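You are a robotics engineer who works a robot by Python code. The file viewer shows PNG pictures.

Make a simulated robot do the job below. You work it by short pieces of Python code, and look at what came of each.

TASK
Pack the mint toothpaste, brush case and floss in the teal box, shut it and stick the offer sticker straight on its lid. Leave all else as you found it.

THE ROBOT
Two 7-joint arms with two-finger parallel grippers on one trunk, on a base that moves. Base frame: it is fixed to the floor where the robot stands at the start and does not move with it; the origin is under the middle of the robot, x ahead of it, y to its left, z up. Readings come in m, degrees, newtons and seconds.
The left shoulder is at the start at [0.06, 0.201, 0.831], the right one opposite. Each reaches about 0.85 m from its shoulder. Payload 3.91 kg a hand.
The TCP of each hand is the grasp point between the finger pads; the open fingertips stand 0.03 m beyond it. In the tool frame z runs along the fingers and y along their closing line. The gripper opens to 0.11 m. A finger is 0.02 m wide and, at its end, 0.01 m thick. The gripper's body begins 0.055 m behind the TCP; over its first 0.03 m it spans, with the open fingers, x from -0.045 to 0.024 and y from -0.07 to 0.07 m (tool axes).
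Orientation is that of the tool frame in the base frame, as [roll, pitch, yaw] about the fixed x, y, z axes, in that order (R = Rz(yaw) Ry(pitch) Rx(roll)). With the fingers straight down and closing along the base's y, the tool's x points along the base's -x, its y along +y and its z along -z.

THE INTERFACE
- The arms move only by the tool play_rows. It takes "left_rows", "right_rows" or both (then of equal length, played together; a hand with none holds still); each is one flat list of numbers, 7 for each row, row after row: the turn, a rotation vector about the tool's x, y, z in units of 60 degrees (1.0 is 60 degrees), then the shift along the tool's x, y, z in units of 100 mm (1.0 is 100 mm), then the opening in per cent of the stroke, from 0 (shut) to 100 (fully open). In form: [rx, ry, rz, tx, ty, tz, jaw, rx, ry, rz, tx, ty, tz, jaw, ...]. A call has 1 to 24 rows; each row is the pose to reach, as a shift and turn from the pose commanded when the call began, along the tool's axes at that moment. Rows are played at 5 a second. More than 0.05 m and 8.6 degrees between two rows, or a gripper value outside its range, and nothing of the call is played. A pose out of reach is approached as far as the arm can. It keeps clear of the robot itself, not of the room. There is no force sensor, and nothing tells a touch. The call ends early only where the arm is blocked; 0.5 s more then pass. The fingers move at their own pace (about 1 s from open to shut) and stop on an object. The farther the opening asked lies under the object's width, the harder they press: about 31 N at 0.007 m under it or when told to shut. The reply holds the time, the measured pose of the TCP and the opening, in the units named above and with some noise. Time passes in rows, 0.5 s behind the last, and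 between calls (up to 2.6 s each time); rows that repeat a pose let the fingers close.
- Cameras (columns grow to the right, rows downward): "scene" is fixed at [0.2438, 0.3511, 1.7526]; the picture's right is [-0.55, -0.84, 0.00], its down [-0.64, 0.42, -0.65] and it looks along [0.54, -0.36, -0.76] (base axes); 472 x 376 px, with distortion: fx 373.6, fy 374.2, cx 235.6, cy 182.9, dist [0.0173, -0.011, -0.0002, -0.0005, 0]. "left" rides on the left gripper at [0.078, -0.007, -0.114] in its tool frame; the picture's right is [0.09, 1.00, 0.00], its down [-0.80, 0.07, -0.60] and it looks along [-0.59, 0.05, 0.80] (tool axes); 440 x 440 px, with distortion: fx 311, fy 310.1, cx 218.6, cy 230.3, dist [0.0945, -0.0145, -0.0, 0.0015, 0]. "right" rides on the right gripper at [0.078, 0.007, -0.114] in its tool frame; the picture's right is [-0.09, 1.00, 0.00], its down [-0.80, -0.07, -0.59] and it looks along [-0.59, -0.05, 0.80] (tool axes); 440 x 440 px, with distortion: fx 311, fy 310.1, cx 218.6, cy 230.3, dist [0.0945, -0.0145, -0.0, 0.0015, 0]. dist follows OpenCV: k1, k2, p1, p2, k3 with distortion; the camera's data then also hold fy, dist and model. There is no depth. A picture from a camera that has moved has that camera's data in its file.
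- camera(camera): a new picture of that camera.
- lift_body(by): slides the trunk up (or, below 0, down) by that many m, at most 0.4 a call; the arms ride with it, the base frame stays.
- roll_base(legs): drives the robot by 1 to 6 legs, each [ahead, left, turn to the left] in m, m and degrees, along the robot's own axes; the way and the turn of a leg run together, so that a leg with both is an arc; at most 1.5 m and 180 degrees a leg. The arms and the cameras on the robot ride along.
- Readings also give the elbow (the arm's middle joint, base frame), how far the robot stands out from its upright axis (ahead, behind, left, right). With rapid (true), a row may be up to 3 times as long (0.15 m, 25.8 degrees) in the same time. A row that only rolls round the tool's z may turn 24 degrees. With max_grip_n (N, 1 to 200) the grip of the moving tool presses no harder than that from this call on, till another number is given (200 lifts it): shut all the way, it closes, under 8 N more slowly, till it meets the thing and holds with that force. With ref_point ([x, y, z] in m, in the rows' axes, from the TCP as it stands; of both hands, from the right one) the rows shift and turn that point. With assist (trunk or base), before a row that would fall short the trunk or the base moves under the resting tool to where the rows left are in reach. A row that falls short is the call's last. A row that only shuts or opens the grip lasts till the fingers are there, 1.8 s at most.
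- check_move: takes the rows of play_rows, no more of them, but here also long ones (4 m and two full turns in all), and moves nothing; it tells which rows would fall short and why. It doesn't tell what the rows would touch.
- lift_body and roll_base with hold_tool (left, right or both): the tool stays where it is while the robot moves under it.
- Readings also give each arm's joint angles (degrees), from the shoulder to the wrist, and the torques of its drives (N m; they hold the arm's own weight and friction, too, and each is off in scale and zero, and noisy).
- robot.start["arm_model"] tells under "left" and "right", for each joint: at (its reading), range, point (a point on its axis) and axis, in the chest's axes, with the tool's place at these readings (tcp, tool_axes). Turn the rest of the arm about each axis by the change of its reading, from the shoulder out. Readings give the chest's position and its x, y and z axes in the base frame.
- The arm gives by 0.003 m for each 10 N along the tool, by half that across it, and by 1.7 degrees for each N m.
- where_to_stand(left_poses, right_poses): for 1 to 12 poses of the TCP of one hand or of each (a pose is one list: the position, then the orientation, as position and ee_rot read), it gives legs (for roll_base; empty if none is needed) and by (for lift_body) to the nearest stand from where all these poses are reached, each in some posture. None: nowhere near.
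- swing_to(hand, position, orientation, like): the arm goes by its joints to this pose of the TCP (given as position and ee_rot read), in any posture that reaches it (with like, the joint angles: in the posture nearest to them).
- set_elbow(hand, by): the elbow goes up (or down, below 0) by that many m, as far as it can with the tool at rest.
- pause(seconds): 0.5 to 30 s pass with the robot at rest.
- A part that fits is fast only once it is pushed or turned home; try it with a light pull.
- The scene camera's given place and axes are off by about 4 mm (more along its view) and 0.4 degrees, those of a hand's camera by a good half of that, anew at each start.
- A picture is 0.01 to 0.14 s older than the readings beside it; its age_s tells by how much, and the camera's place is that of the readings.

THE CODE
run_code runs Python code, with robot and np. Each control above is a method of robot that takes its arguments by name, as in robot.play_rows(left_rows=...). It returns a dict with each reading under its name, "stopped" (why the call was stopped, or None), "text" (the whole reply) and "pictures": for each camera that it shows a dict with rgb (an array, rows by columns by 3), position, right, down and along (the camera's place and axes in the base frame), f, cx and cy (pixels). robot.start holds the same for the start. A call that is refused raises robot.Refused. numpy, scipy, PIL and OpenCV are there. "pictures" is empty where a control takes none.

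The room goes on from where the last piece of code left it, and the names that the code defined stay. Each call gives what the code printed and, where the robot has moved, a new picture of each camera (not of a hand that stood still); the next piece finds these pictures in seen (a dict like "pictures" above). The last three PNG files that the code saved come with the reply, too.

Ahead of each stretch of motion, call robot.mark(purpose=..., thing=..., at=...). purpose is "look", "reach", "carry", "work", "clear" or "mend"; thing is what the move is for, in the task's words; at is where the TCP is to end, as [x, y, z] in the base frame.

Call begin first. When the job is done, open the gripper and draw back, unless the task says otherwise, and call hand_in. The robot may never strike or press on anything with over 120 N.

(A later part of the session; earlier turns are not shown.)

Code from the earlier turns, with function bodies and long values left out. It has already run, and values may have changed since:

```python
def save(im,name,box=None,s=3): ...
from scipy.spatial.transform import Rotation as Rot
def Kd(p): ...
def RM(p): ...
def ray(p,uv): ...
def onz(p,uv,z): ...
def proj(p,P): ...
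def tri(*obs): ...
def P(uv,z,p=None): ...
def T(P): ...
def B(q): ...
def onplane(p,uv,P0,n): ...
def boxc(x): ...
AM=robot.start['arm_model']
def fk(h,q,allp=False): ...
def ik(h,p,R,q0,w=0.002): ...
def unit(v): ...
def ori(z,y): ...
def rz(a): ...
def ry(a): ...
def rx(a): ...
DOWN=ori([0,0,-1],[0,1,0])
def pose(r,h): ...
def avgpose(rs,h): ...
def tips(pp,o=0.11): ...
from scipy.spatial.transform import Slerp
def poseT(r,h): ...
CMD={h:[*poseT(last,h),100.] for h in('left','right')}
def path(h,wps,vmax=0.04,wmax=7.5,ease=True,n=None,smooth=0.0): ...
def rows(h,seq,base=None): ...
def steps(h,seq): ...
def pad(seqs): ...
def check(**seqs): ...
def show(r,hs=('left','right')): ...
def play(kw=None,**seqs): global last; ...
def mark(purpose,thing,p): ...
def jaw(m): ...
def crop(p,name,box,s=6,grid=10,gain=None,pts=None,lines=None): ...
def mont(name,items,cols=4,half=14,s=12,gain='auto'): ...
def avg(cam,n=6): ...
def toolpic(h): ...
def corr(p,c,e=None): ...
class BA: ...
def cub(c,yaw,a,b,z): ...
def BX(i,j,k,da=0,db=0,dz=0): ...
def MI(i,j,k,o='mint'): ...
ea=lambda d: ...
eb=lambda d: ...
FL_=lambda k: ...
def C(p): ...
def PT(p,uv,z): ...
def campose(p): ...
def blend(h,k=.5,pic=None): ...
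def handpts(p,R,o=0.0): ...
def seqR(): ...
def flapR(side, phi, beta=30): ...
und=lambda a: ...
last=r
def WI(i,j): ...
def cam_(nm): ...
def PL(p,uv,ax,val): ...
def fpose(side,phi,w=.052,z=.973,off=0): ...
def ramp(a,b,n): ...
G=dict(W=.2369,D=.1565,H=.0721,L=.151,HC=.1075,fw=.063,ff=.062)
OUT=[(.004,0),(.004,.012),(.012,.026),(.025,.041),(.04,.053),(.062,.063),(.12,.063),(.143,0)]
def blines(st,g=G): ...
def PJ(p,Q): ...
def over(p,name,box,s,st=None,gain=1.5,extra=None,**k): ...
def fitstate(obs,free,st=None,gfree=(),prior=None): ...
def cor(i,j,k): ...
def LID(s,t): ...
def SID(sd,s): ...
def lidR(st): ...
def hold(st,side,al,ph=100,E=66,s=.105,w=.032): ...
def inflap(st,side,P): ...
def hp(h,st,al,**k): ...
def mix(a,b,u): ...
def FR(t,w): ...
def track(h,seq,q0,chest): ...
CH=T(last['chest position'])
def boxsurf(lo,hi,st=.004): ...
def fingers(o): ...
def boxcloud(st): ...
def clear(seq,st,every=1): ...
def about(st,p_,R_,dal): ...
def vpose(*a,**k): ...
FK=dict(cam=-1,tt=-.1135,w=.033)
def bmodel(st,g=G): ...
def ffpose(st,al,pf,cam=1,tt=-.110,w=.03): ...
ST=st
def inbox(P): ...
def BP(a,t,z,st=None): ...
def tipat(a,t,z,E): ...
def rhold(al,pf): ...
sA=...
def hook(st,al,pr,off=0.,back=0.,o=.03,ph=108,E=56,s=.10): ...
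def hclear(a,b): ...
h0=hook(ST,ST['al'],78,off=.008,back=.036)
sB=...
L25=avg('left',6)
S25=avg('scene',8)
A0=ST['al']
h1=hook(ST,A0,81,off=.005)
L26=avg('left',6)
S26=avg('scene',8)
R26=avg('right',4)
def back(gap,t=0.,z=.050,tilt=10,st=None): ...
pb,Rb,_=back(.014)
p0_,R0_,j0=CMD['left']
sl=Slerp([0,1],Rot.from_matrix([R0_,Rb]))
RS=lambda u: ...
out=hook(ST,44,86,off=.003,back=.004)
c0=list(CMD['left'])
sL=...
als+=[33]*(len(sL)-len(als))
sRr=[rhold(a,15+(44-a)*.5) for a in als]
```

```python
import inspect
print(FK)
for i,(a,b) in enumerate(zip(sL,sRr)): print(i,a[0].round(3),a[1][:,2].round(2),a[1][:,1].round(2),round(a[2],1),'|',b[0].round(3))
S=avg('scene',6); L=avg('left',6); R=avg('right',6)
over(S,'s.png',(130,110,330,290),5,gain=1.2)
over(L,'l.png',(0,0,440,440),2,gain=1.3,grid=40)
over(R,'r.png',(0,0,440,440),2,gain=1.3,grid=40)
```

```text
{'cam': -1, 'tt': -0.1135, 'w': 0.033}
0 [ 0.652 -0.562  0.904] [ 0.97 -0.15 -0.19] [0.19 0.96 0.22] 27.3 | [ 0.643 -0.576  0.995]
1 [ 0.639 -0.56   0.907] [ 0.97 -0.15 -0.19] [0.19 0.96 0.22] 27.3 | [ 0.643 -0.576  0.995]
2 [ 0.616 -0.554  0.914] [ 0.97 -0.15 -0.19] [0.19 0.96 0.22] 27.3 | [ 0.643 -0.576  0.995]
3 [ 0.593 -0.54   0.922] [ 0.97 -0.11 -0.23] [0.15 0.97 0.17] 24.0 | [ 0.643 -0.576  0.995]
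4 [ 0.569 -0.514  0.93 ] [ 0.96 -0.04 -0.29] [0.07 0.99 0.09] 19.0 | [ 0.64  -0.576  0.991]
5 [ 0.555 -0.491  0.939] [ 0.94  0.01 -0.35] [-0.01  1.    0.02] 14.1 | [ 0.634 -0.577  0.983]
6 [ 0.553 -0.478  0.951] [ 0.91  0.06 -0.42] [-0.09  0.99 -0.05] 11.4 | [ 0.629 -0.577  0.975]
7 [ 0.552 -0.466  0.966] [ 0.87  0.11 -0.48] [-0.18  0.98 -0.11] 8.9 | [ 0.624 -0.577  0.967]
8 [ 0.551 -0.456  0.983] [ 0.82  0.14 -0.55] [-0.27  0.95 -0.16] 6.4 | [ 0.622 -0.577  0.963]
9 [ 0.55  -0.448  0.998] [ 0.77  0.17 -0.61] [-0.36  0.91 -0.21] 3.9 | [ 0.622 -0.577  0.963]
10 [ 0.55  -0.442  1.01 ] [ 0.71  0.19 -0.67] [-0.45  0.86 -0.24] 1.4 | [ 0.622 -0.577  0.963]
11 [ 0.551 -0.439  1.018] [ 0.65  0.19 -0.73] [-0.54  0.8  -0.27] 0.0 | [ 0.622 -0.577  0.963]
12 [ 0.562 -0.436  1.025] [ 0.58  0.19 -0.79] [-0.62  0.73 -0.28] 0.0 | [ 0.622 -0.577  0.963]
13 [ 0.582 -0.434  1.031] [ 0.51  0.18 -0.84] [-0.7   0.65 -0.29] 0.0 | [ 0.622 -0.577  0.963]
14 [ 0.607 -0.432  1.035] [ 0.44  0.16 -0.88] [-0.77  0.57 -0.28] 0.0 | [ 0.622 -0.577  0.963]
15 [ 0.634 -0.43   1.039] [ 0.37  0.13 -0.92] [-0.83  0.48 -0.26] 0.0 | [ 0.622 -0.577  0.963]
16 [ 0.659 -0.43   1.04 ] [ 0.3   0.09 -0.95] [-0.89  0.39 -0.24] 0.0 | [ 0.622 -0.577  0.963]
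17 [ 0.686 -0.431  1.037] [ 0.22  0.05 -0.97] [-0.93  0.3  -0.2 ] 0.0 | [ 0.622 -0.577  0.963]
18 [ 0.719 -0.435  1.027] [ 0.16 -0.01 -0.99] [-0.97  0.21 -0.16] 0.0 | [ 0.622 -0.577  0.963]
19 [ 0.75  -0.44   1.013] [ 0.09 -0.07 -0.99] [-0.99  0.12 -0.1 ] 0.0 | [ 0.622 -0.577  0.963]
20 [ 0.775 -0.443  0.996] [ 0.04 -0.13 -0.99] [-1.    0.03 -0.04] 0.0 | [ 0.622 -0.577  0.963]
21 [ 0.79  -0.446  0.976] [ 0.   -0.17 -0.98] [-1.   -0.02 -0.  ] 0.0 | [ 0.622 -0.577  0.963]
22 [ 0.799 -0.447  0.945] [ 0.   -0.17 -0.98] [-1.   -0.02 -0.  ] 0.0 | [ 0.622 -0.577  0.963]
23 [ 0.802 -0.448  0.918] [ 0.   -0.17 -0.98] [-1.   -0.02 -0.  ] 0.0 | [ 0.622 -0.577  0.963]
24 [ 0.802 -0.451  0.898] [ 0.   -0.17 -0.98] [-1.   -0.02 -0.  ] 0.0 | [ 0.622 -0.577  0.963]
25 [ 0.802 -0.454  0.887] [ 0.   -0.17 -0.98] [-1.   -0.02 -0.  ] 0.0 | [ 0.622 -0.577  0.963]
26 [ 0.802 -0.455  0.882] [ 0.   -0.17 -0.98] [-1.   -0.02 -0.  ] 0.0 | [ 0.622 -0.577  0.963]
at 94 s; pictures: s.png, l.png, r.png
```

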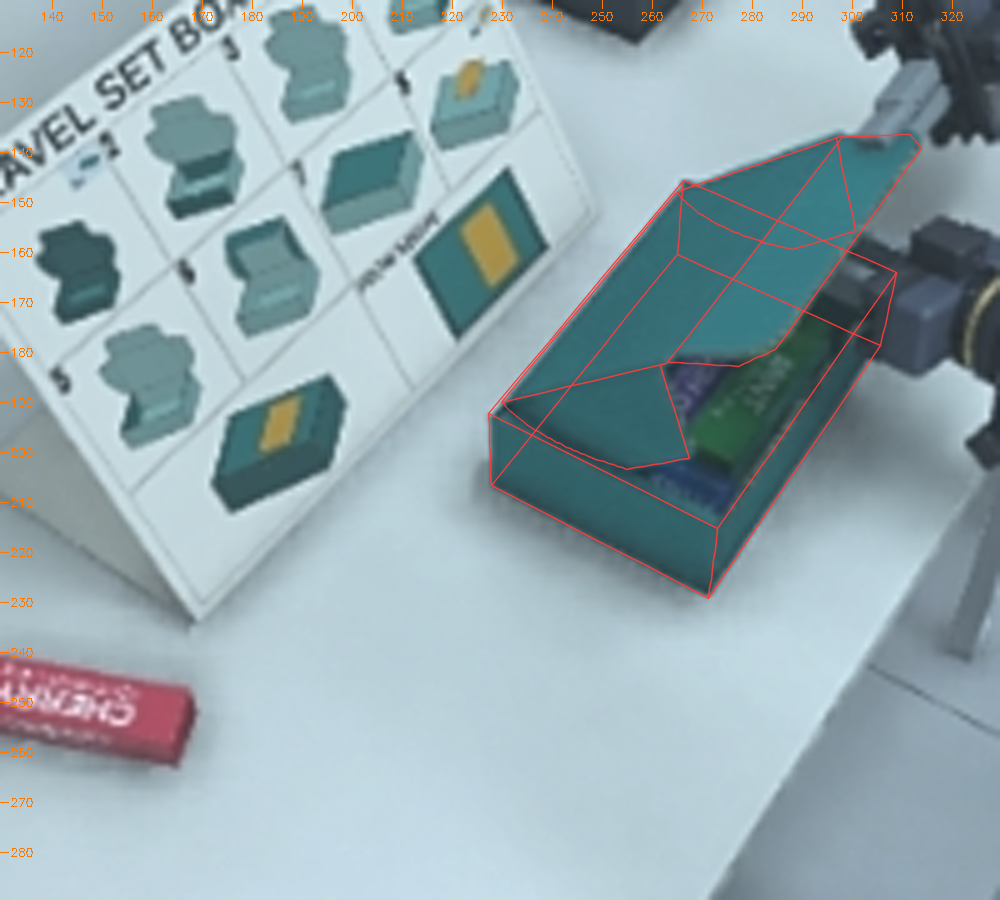

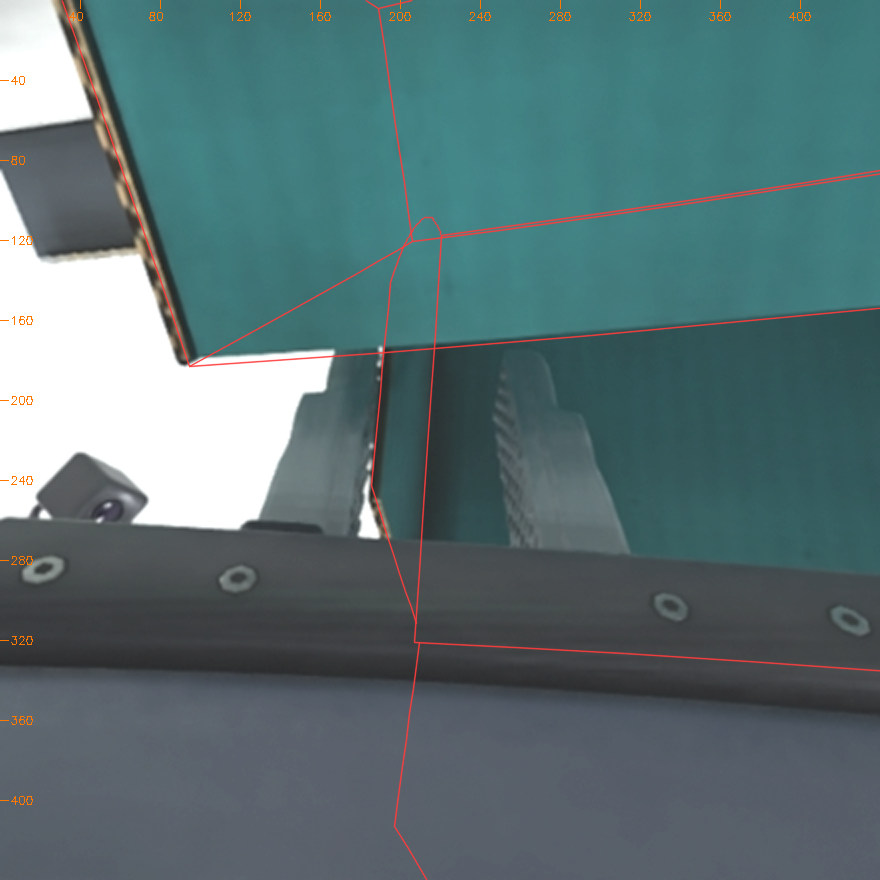

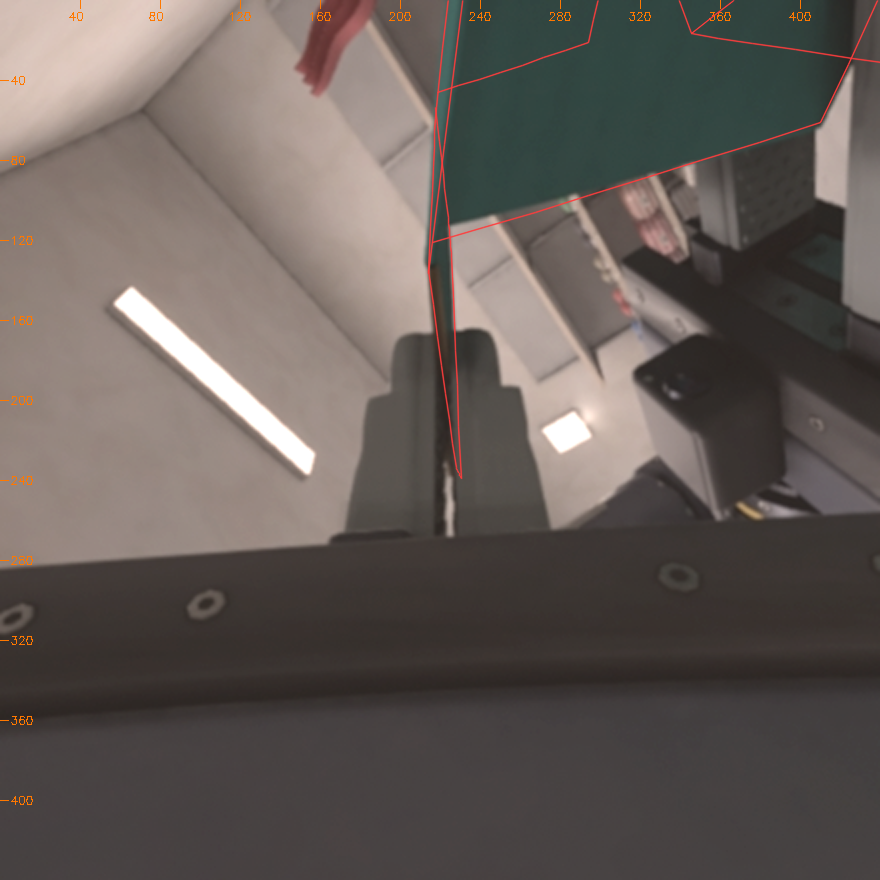

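```python
bump=np.interp(np.arange(27),[3,6,10,14],[0,.012,.012,0])
sL2=[(a[0]-np.array([b,0,0]),a[1],a[2]) for a,b in zip(sL,bump)]
zr=np.array([b[0][2] for b in sRr]); fr_=(zr[0]-zr)/(zr[0]-zr[-1])
sts=[dict(ST,al=44-11*f,pf=15+5.5*f,pr=90) for f in fr_]
clear(sL2,sts)
print([hclear(a,b) for a,b in zip(sL2,sRr)])
check(left=sL2,right=sRr)
print(last.keys())
print(track('left',sL2,[-67,55,-18,110,57,-55,-39],CH)[::3], AM['left']['range'])
```

```text
0 [ 0.652 -0.562  0.904] fing {'walls': [27, 10], 'lid': [36, 50], 'side': [15, 8], 'front': [59, 72]} body {'walls': 32, 'lid': 59, 'side': 53, 'front': 42} table 15
1 [ 0.639 -0.56   0.907] fing {'walls': [28, 13], 'lid': [43, 56], 'side': [17, 9], 'front': [59, 72]} body {'walls': 44, 'lid': 70, 'side': 67, 'front': 46} table 19
2 [ 0.616 -0.554  0.914] fing {'walls': [31, 19], 'lid': [54, 66], 'side': [24, 9], 'front': [59, 71]} body {'walls': 65, 'lid': 91, 'side': 92, 'front': 55} table 26
3 [ 0.593 -0.54   0.922] fing {'walls': [33, 28], 'lid': [67, 75], 'side': [47, 32], 'front': [66, 74]} body {'walls': 91, 'lid': 114, 'side': 116, 'front': 69} table 38
4 [ 0.565 -0.514  0.93 ] fing {'walls': [50, 50], 'lid': [83, 87], 'side': [86, 68], 'front': [71, 75]} body {'walls': 123, 'lid': 141, 'side': 144, 'front': 86} table 54
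5 [ 0.547 -0.491  0.939] fing {'walls': [68, 68], 'lid': [90, 90], 'side': [116, 98], 'front': [63, 64]} body {'walls': 148, 'lid': 153, 'side': 160, 'front': 93} table 73
6 [ 0.541 -0.478  0.951] fing {'walls': [80, 80], 'lid': [87, 86], 'side': [132, 115], 'front': [46, 45]} body {'walls': 158, 'lid': 154, 'side': 162, 'front': 92} table 94
7 [ 0.54  -0.466  0.966] fing {'walls': [92, 91], 'lid': [83, 80], 'side': [125, 128], 'front': [27, 24]} body {'walls': 167, 'lid': 152, 'side': 162, 'front': 91} table 118
8 [ 0.539 -0.456  0.983] fing {'walls': [105, 105], 'lid': [85, 82], 'side': [121, 129], 'front': [23, 20]} body {'walls': 178, 'lid': 154, 'side': 166, 'front': 96} table 145
9 [ 0.538 -0.448  0.998] fing {'walls': [118, 117], 'lid': [90, 87], 'side': [120, 125], 'front': [30, 27]} body {'walls': 191, 'lid': 159, 'side': 171, 'front': 101} table 167
10 [ 0.538 -0.442  1.01 ] fing {'walls': [128, 128], 'lid': [95, 92], 'side': [122, 124], 'front': [37, 35]} body {'walls': 202, 'lid': 162, 'side': 175, 'front': 107} table 178
11 [ 0.542 -0.439  1.018] fing {'walls': [132, 132], 'lid': [96, 92], 'side': [120, 122], 'front': [39, 36]} body {'walls': 208, 'lid': 160, 'side': 175, 'front': 110} table 184
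12 [ 0.556 -0.436  1.025] fing {'walls': [132, 132], 'lid': [88, 84], 'side': [112, 114], 'front': [34, 33]} body {'walls': 210, 'lid': 153, 'side': 169, 'front': 110} table 190
13 [ 0.579 -0.434  1.031] fing {'walls': [129, 130], 'lid': [74, 72], 'side': [100, 102], 'front': [30, 32]} body {'walls': 208, 'lid': 144, 'side': 163, 'front': 108} table 195
14 [ 0.607 -0.432  1.035] fing {'walls': [129, 131], 'lid': [61, 59], 'side': [88, 91], 'front': [36, 41]} body {'walls': 205, 'lid': 139, 'side': 160, 'front': 105} table 199
15 [ 0.634 -0.43   1.039] fing {'walls': [131, 135], 'lid': [53, 54], 'side': [82, 87], 'front': [45, 50]} body {'walls': 203, 'lid': 135, 'side': 151, 'front': 103} table 203
16 [ 0.659 -0.43   1.04 ] fing {'walls': [136, 141], 'lid': [51, 56], 'side': [82, 89], 'front': [51, 56]} body {'walls': 202, 'lid': 131, 'side': 144, 'front': 103} table 204
17 [ 0.686 -0.431  1.037] fing {'walls': [141, 148], 'lid': [57, 65], 'side': [87, 95], 'front': [57, 65]} body {'walls': 199, 'lid': 125, 'side': 135, 'front': 104} table 201
18 [ 0.719 -0.435  1.027] fing {'walls': [133, 131], 'lid': [66, 74], 'side': [97, 104], 'front': [73, 83]} body {'walls': 195, 'lid': 114, 'side': 124, 'front': 108} table 192
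19 [ 0.75  -0.44   1.013] fing {'walls': [110, 109], 'lid': [72, 79], 'side': [105, 111], 'front': [95, 106]} body {'walls': 191, 'lid': 106, 'side': 118, 'front': 106} table 178
20 [ 0.775 -0.443  0.996] fing {'walls': [90, 90], 'lid': [70, 77], 'side': [109, 114], 'front': [115, 127]} body {'walls': 169, 'lid': 103, 'side': 117, 'front': 103} table 161
21 [ 0.79  -0.446  0.976] fing {'walls': [70, 71], 'lid': [61, 67], 'side': [107, 110], 'front': [124, 140]} body {'walls': 147, 'lid': 96, 'side': 112, 'front': 98} table 142
22 [ 0.799 -0.447  0.945] fing {'walls': [41, 45], 'lid': [40, 46], 'side': [97, 100], 'front': [132, 149]} body {'walls': 116, 'lid': 75, 'side': 96, 'front': 87} table 111
23 [ 0.802 -0.448  0.918] fing {'walls': [18, 28], 'lid': [20, 29], 'side': [93, 95], 'front': [136, 153]} body {'walls': 89, 'lid': 54, 'side': 82, 'front': 82} table 84
24 [ 0.802 -0.451  0.898] fing {'walls': [13, 25], 'lid': [14, 26], 'side': [90, 94], 'front': [136, 153]} body {'walls': 70, 'lid': 38, 'side': 73, 'front': 81} table 64
25 [ 0.802 -0.454  0.887] fing {'walls': [11, 25], 'lid': [13, 26], 'side': [91, 94], 'front': [136, 153]} body {'walls': 58, 'lid': 28, 'side': 67, 'front': 81} table 52
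26 [ 0.802 -0.455  0.882] fing {'walls': [9, 25], 'lid': [10, 26], 'side': [91, 95], 'front': [137, 153]} body {'walls': 53, 'lid': 24, 'side': 65, 'front': 81} table 48
[21, 26, 40, 58, 66, 69, 72, 81, 92, 103, 112, 114, 112, 110, 111, 115, 121, 125, 132, 137, 138, 137, 132, 129, 128, 128, 128]
{'left': array([0.039, 7.391]), 'right': array([0.01 , 4.177])} 27 rows
every row is in reach
dict_keys(['stopped', 'text', 'time', 'left_position', 'left_ee_rot', 'left_opening', 'left_joint angles', 'left_joint torques', 'left_elbow', 'right_position', 'right_ee_rot', 'right_opening', 'right_joint angles', 'right_joint torques', 'right_elbow', "left joints allow a turn about the tool's z of", "right joints allow a turn about the tool's z of", 'trunk travel left (down, up)', 'robot x, y, heading', 'stands out', 'chest position', 'chest axes', 'pictures'])
[[-68.  56. -17. 107.  60. -55. -42.]
 [-74.  49. -15. 115.  70. -59. -43.]
 [-77.  34. -10. 120.  94. -61. -47.]
 [-73.  24.  -9. 112. 116. -66. -58.]
 [-66.  22. -10. 100. 133. -71. -63.]
 [-53.  30. -11.  79. 150. -76. -70.]
 [-39.  45. -10.  52. 166. -86. -71.]
 [-27.  65.  -7.  22. 177. -97. -65.]
 [-26.  67.  -7.  32. 177. -85. -66.]] [[-129.0, 129.0], [-84.0, 118.0], [-147.0, 147.0], [2.0, 152.0], [-164.0, 164.0], [-115.0, 115.0], [-172.0, 172.0]]
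at 94 s; pictures: scene
```

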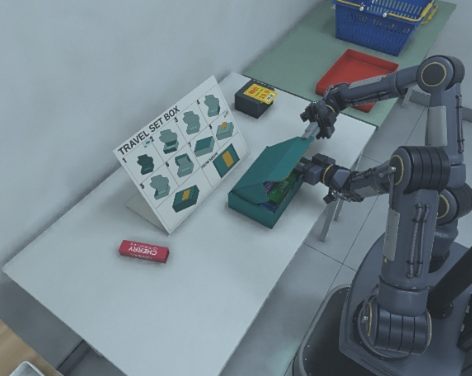

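```python
mark('reach','teal box (steady it from behind)',sL2[-1][0])
r=play(left=sL2,right=sRr)
ST.update(al=33,pf=20.5,pr=87)
S=avg('scene',6); L=avg('left',6); R=avg('right',6)
over(S,'s.png',(130,70,350,290),4,gain=1.2)
over(L,'l.png',(0,0,440,440),2,gain=1.3,grid=40)
over(R,'r.png',(0,0,440,440),2,gain=1.3,grid=40)
print(campose(L)[0],campose(R)[0])
```

```text
left T [ 0.8035 -0.4516  0.8813] err mm [ 1.2  3.4 -0.8] deg [ 0.1 -0.1 -0. ] open 0.0 q [-14.9, 68.0, 29.8, 35.9, 143.4, -85.3, -55.4] tq [-6.39, -19.54, 3.03, -5.56, 0.18, 0.19, 0.03] elb [ 0.54 -0.24  1.08]
right T [ 0.6215 -0.577   0.9642] err mm [-0.  -0.1  0.9] deg [-0.1 -0.2  0. ] open 0.0017 q [25.8, 31.6, 7.4, 98.4, -121.6, -90.0, -27.9] tq [-3.0, -12.54, 0.82, -2.01, 0.54, -0.83, 0.07] elb [ 0.39 -0.78  1.18]
t 100.3 stopped None chest z 0.9315
[ 0.803  -0.4527  0.8835] [ 0.6207 -0.5764  0.9635]
at 100 s; pictures: scene, right, left, s.png, l.png, r.png
```

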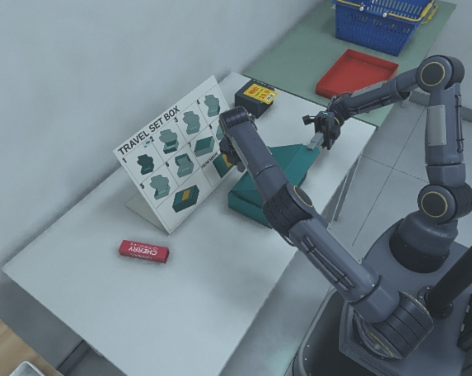

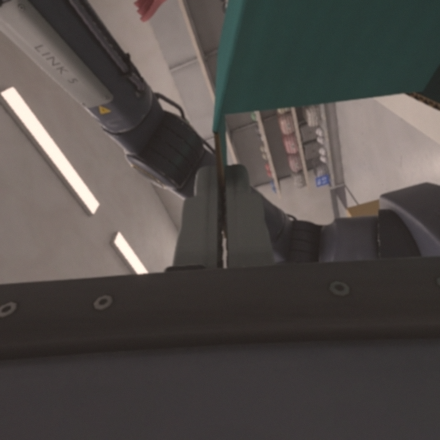

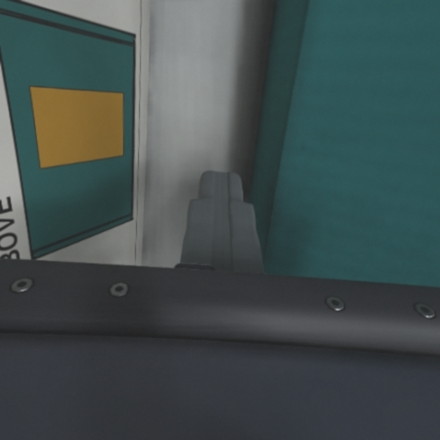

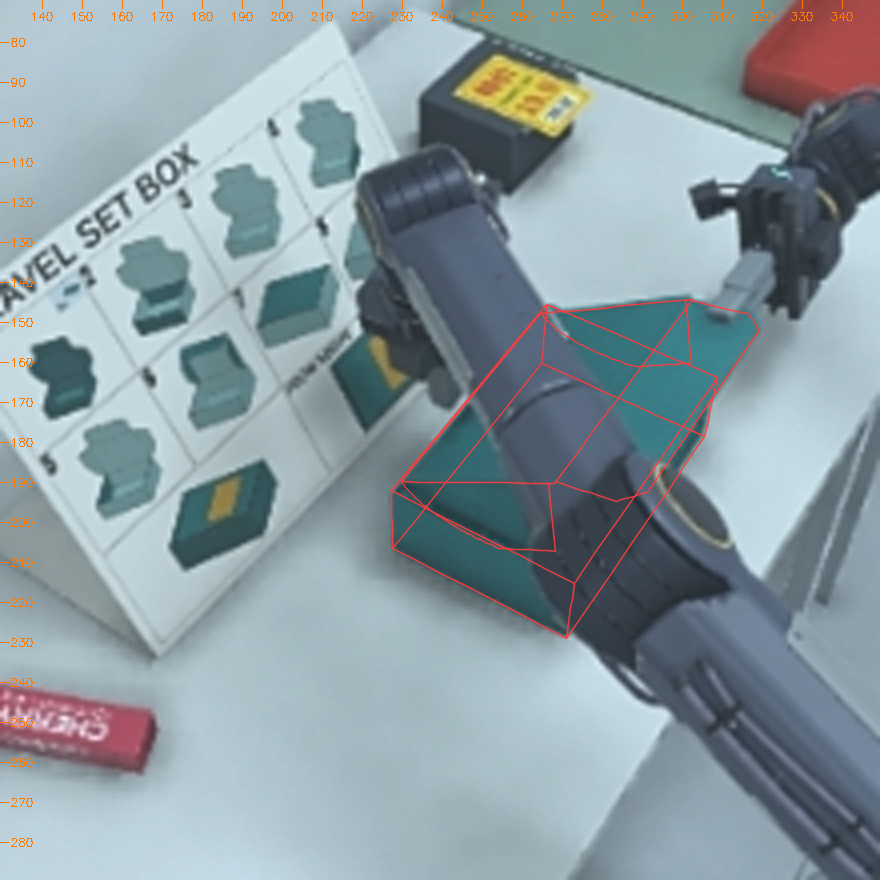

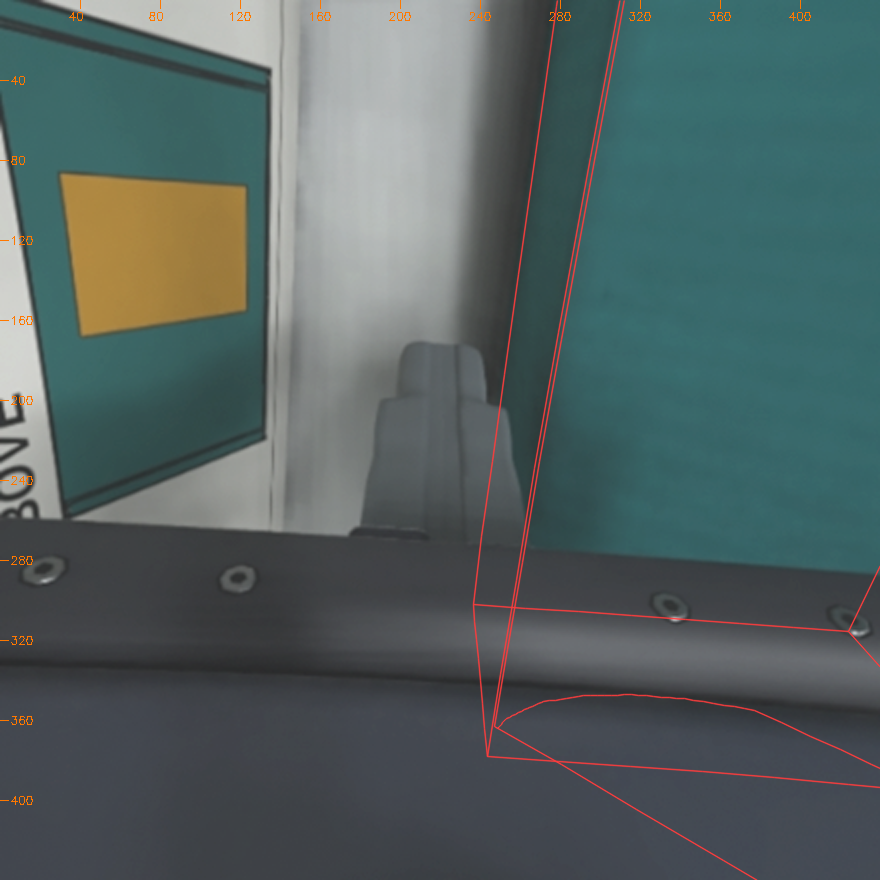

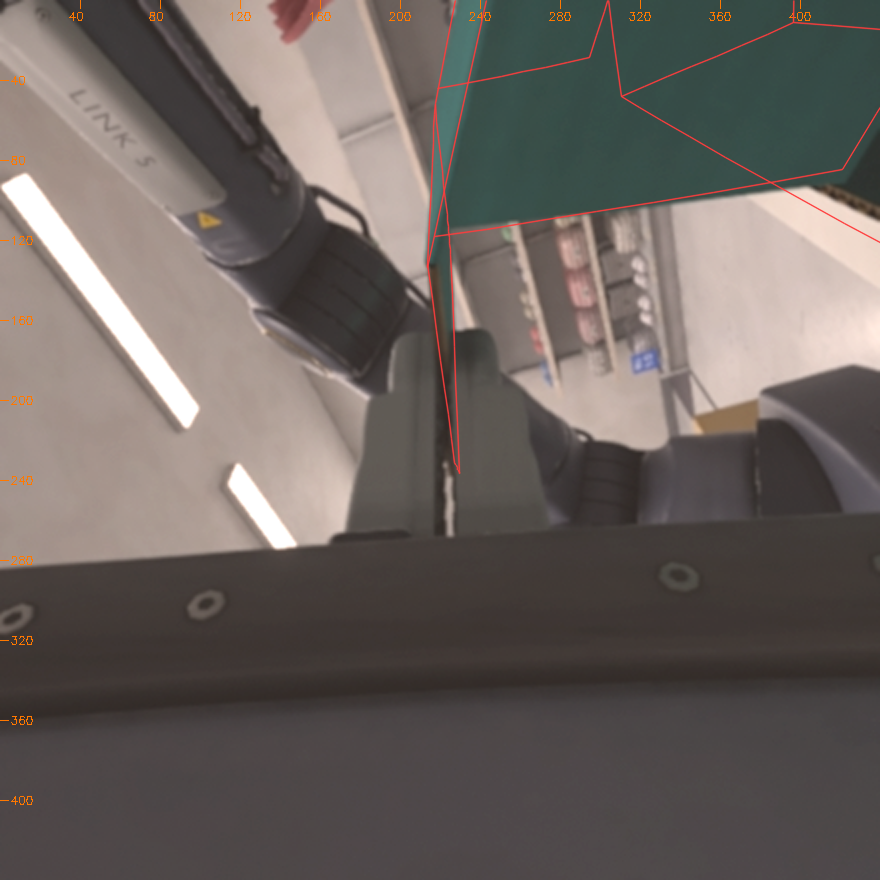

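```python
L27,R27,S27=L,R,S
pL=CMD['left'][0]+rz(ST['yaw'])@np.array([-.0125,0,0])
sL=path('left',[(pL,None,0)],n=3)
pfs=[20.5,20.5,23,29,36,43,50,56,59]
sRr=[rhold(33,f) for f in pfs]
print(np.round(sRr[0][0]-CMD['right'][0],4))
clear([sL[-1]],ST)
check(left=sL,right=sRr)
mark('work','teal box (fold front flap of the lid)',sRr[-1][0])
r=play(left=sL,right=sRr)
ST.update(pf=59)
S=avg('scene',6); L=avg('left',6); R=avg('right',6)
over(S,'s.png',(130,70,350,290),4,gain=1.2)
over(L,'l.png',(0,0,440,440),2,gain=1.3,grid=40)
over(R,'r.png',(0,0,440,440),2,gain=1.3,grid=40)
print(campose(L)[0],campose(R)[0])
```

```text
[0. 0. 0.]
0 [ 0.79  -0.455  0.882] fing {'walls': [1, 12], 'lid': [2, 13], 'side': [90, 92], 'front': [124, 141]} body {'walls': 53, 'lid': 17, 'side': 61, 'front': 68} table 48
{'left': array([0.004, 0.   ]), 'right': array([0.004, 7.   ])} 9 rows
every row is in reach
left T [ 0.7881 -0.4543  0.8824] err mm [-1.6  0.9  0.3] deg [ 0.1 -0.1 -0. ] open 0.0 q [-13.9, 65.2, 30.2, 42.1, 143.5, -82.9, -53.0] tq [-6.91, -18.95, 3.7, -5.36, 0.29, 0.02, 0.07] elb [ 0.53 -0.23  1.09]
right T [ 0.6234 -0.5763  0.9422] err mm [-0.5  0.6  0.5] deg [ 0.  -0.1  0.4] open 0.0017 q [29.6, 35.1, 11.7, 98.0, -124.1, -87.8, -67.8] tq [-3.34, -14.65, 1.59, -2.13, 0.99, -1.0, -0.31] elb [ 0.4  -0.8   1.16]
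t 102.6 stopped None chest z 0.9315
[ 0.7893 -0.4534  0.8842] [ 0.6232 -0.5754  0.9421]
at 103 s; pictures: scene, right, left, s.png, l.png, r.png
```

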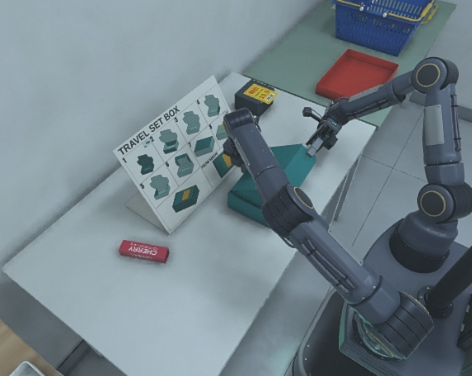

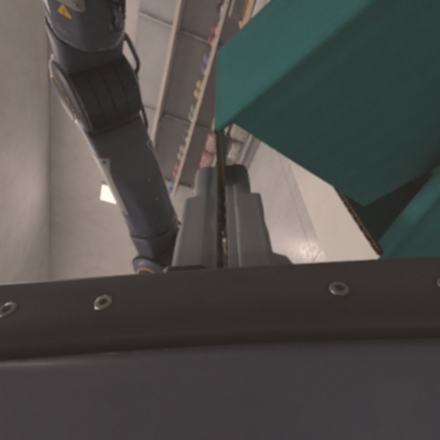

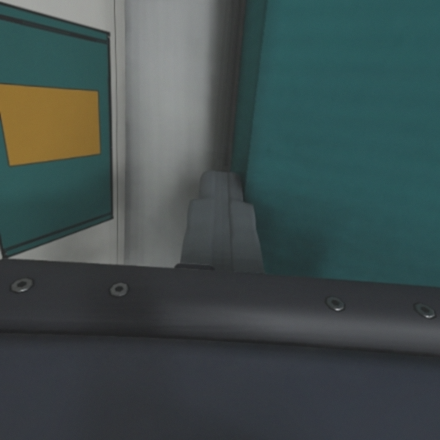

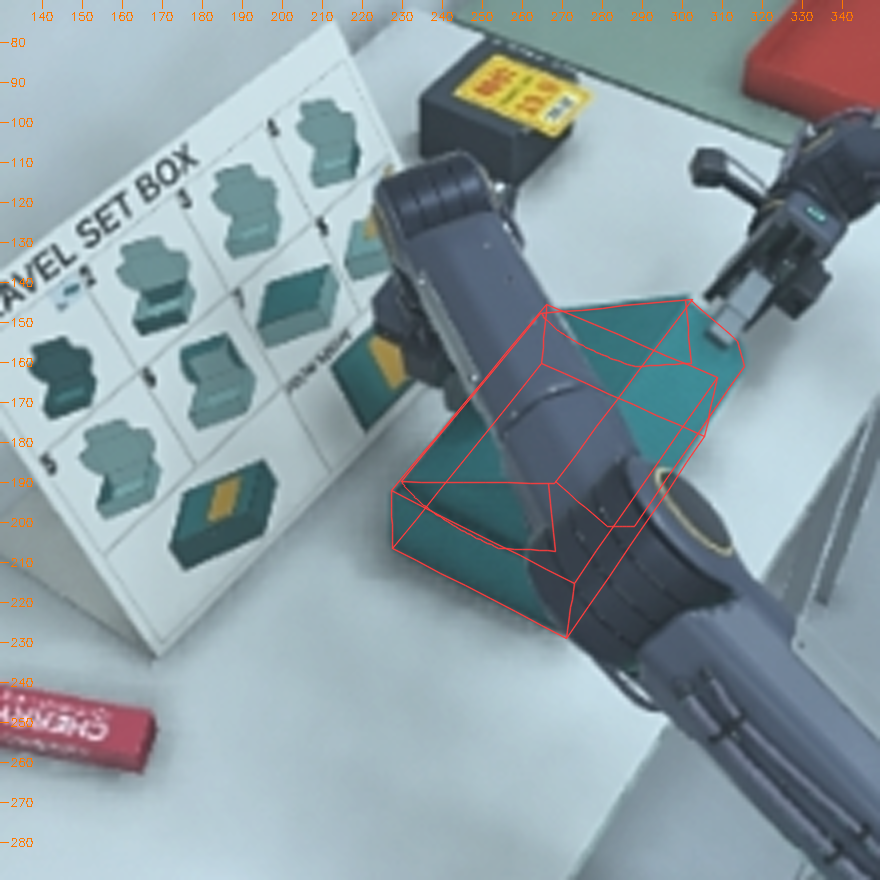

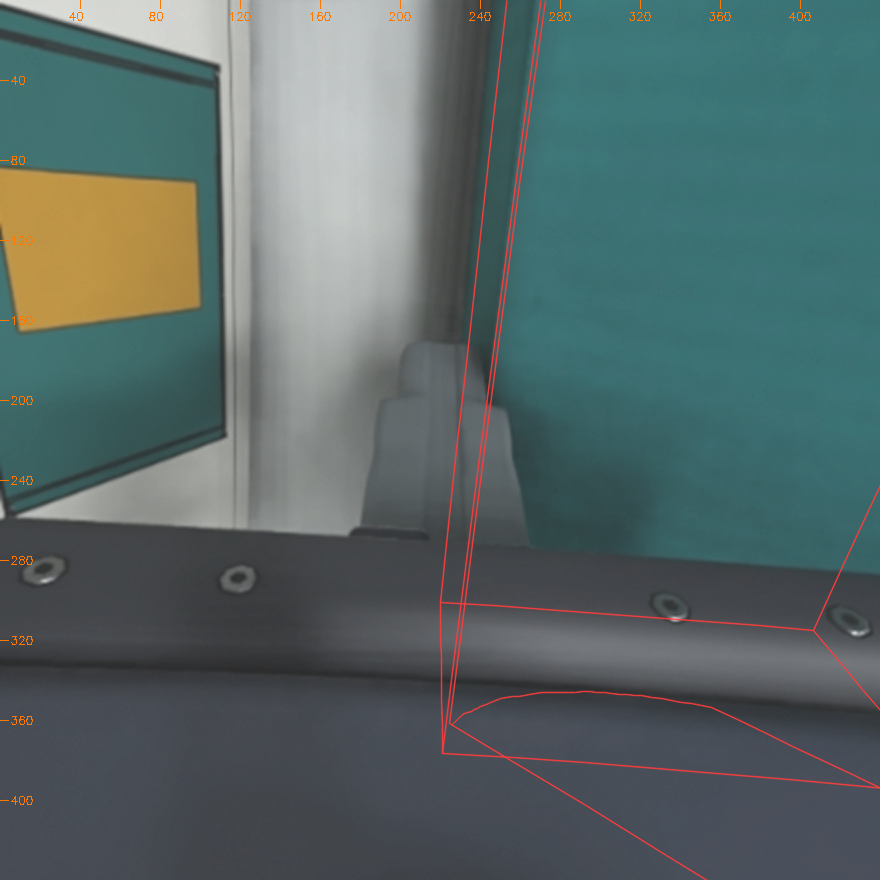

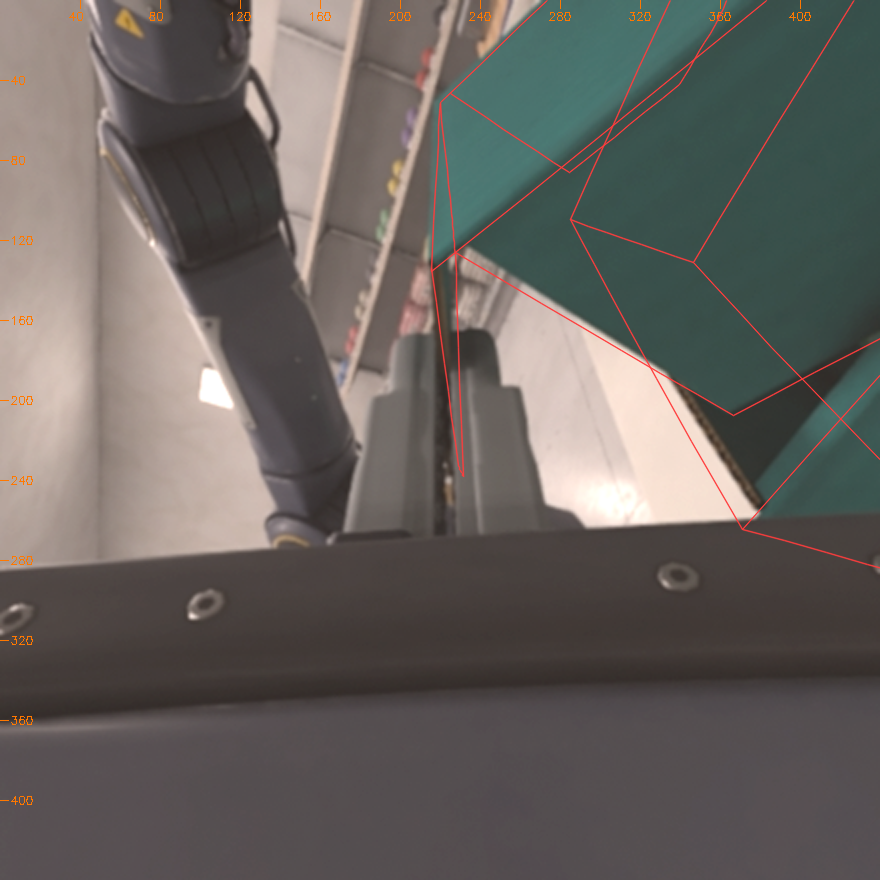

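```python
L28,R28,S28=L,R,S
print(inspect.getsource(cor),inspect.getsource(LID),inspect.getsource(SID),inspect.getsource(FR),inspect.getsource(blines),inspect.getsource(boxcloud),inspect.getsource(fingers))
crop(R,'r.png',(200,0,440,280),4,gain=1.8,grid=20)
crop(S,'s.png',(215,130,325,240),8,gain=1.6,grid=10)
```

```text
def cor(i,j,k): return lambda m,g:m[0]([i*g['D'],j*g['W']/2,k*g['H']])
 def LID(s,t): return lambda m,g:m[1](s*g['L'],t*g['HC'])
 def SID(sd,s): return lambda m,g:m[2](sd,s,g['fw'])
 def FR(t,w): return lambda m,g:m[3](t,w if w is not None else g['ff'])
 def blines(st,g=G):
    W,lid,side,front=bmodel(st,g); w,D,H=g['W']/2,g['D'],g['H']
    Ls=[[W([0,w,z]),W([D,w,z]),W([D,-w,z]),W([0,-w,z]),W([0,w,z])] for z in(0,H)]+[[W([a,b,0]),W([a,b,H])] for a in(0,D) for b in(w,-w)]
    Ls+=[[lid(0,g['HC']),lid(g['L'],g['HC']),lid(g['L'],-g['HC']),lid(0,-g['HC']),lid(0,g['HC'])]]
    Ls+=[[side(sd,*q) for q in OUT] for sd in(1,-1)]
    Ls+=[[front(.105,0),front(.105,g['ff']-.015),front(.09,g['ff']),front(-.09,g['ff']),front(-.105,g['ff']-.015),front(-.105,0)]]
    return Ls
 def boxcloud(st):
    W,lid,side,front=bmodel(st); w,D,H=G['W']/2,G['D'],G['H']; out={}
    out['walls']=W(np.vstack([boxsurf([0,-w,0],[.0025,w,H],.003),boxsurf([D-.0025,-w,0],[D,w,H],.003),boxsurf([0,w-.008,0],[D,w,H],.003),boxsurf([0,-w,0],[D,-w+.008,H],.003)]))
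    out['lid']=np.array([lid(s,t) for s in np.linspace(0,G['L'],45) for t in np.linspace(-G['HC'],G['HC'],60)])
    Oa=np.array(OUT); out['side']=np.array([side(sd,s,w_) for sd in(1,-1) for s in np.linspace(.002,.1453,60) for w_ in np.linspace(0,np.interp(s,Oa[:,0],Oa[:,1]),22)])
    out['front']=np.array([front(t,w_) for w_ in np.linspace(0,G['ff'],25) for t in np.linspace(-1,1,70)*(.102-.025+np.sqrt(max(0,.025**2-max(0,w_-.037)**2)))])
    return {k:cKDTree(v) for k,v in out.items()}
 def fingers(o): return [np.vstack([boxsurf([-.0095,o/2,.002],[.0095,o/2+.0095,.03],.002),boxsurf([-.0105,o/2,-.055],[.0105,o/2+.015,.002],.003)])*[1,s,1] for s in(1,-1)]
at 103 s; pictures: r.png, s.png
```

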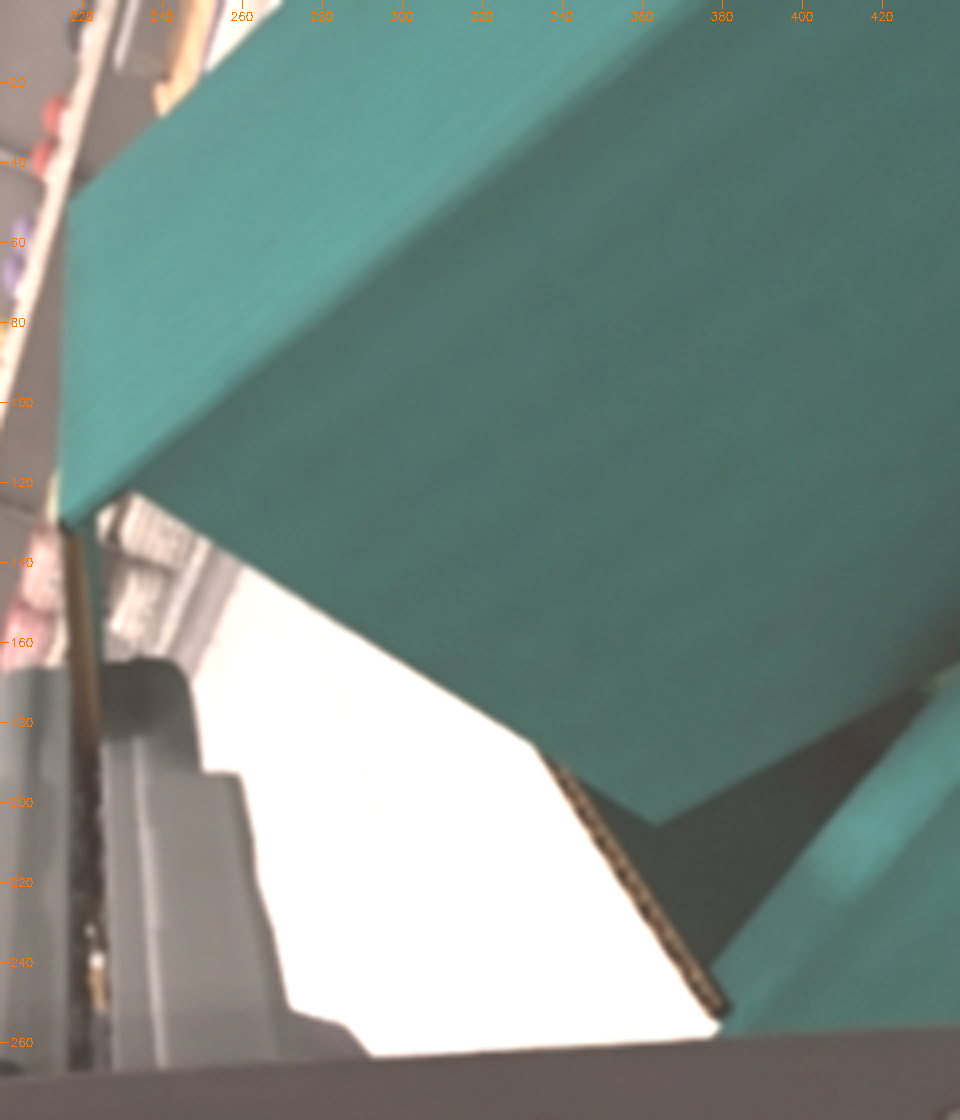

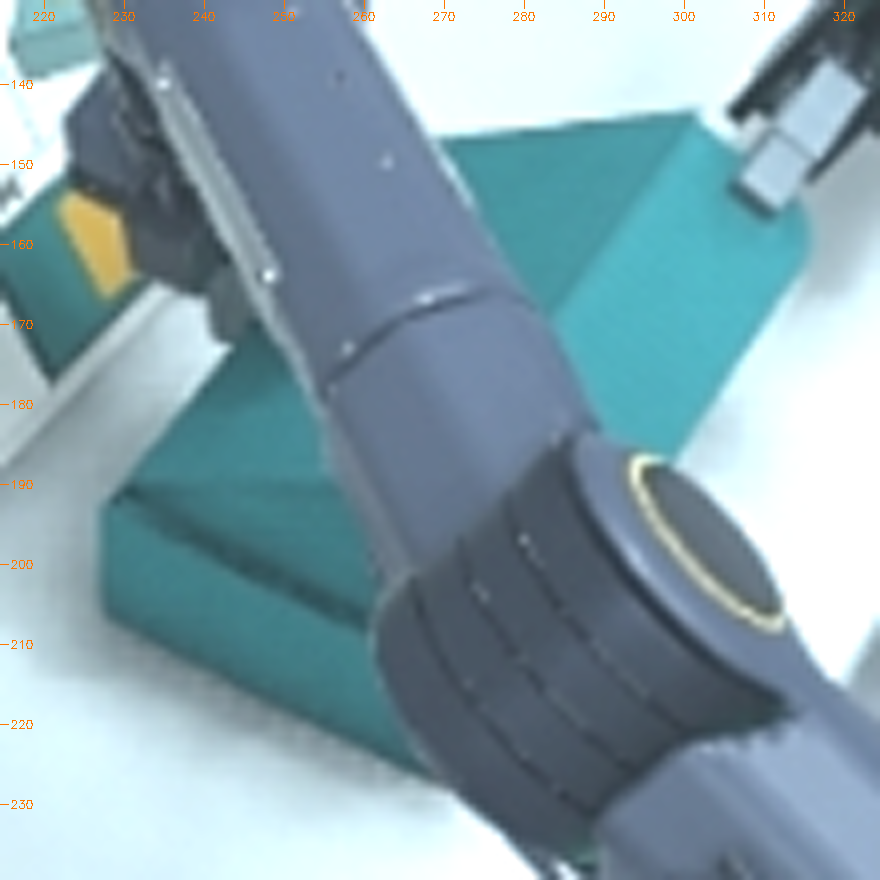

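```python
print(OUT)
obs=[(R,(378,256),cor(0,-1,1)),(R,(334,186),cor(0,-1,1),cor(0,1,1)),(R,(363.5,205.5),SID(-1,OUT[-2][0])),(R,(216,130.5),LID(1,-1)),(R,(217.5,51),LID(1,1)),
(S,(227.5,192.5),cor(1,1,1)),(S,(227.5,206),cor(1,1,0)),(S,(265,226),cor(1,1,0),cor(0,1,0)),(S,(301.3,143.5),LID(1,-1)),(L,(270,0),LID(0,1),LID(0,-1))]
st,g=fitstate(obs,['n','l','yaw','al','pitch','dz'],prior={'dz':(0,.001)})
Rh=campose(R); print('flap elevation from hand',np.degrees(np.arctan2(-Rh[1][2,0],Rh[1][0,0])))
for pf in (59,70,80,85,88,92):
    clear([rhold(33,pf)],dict(st,pf=pf))
```

```text
[(0.001, 0), (0.0014, 0.005), (0.005, 0.013), (0.008, 0.019), (0.0176, 0.0303), (0.0303, 0.0413), (0.045, 0.0515), (0.065, 0.062), (0.1202, 0.062), (0.1453, 0)]
{'n': 0.6245, 'l': -0.4639, 'yaw': 2.0056, 'al': 33.7601, 'pl': 87.192, 'pr': 87.0, 'pf': 59.0, 'pitch': 1.1747, 'roll': 0.0, 'dz': -0.0011} {} res [-1.2  2.2  1.4  1.6 -1.8 -1.2 -0.4  0.3  0.2 -0.7 -0.3 -0.7  0.7 -0.3  1.1  0.8  0.8 -1.1]
flap elevation from hand -23.79405302474996
0 [ 0.624 -0.577  0.942] fing {'walls': [50, 66], 'lid': [25, 25], 'side': [16, 25], 'front': [1, 1]} body {'walls': 49, 'lid': 62, 'side': 58, 'front': 65} table 64
0 [ 0.627 -0.577  0.936] fing {'walls': [44, 58], 'lid': [25, 25], 'side': [11, 23], 'front': [0, 1]} body {'walls': 49, 'lid': 62, 'side': 58, 'front': 65} table 61
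0 [ 0.631 -0.577  0.932] fing {'walls': [40, 52], 'lid': [25, 25], 'side': [7, 20], 'front': [0, 2]} body {'walls': 49, 'lid': 62, 'side': 58, 'front': 65} table 62
0 [ 0.633 -0.577  0.93 ] fing {'walls': [38, 49], 'lid': [25, 25], 'side': [5, 18], 'front': [0, 2]} body {'walls': 49, 'lid': 62, 'side': 58, 'front': 65} table 63
0 [ 0.634 -0.577  0.929] fing {'walls': [37, 48], 'lid': [25, 25], 'side': [4, 17], 'front': [0, 2]} body {'walls': 49, 'lid': 62, 'side': 58, 'front': 66} table 64
0 [ 0.636 -0.577  0.928] fing {'walls': [36, 46], 'lid': [25, 25], 'side': [4, 16], 'front': [0, 2]} body {'walls': 49, 'lid': 62, 'side': 58, 'front': 66} table 66
at 103 s; pictures: none, as the robot has not moved
```

```python
sRr=[rhold(33,f) for f in [63,70,77,82.5,85]]
mark('work','teal box (fold front flap of the lid)',sRr[-1][0])
r=play(right=sRr)
ST.update(pf=85)
S=avg('scene',6); L=avg('left',6); R=avg('right',8)
L29,R29,S29=L,R,S
over(S,'s.png',(130,70,350,290),4,gain=1.2)
over(R,'r.png',(0,0,440,440),2,gain=1.3,grid=40)
crop(R,'r2.png',(190,30,400,280),4,gain=1.8,grid=20)
print(campose(L)[0],campose(R)[0])
```

```text
right T [ 0.6337 -0.5753  0.9318] err mm [0.6 1.3 1.7] deg [-0.1  0.1  0.3] open 0.0017 q [31.7, 38.0, 15.0, 95.8, -125.9, -86.1, -92.9] tq [-3.07, -14.17, 1.52, -2.57, 0.88, -0.61, -0.18] elb [ 0.41 -0.81  1.14]
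t 104.0 stopped None chest z 0.9315
[ 0.7892 -0.4537  0.884 ] [ 0.6329 -0.5749  0.9292]
at 104 s; pictures: scene, right, s.png, r.png, r2.png
```

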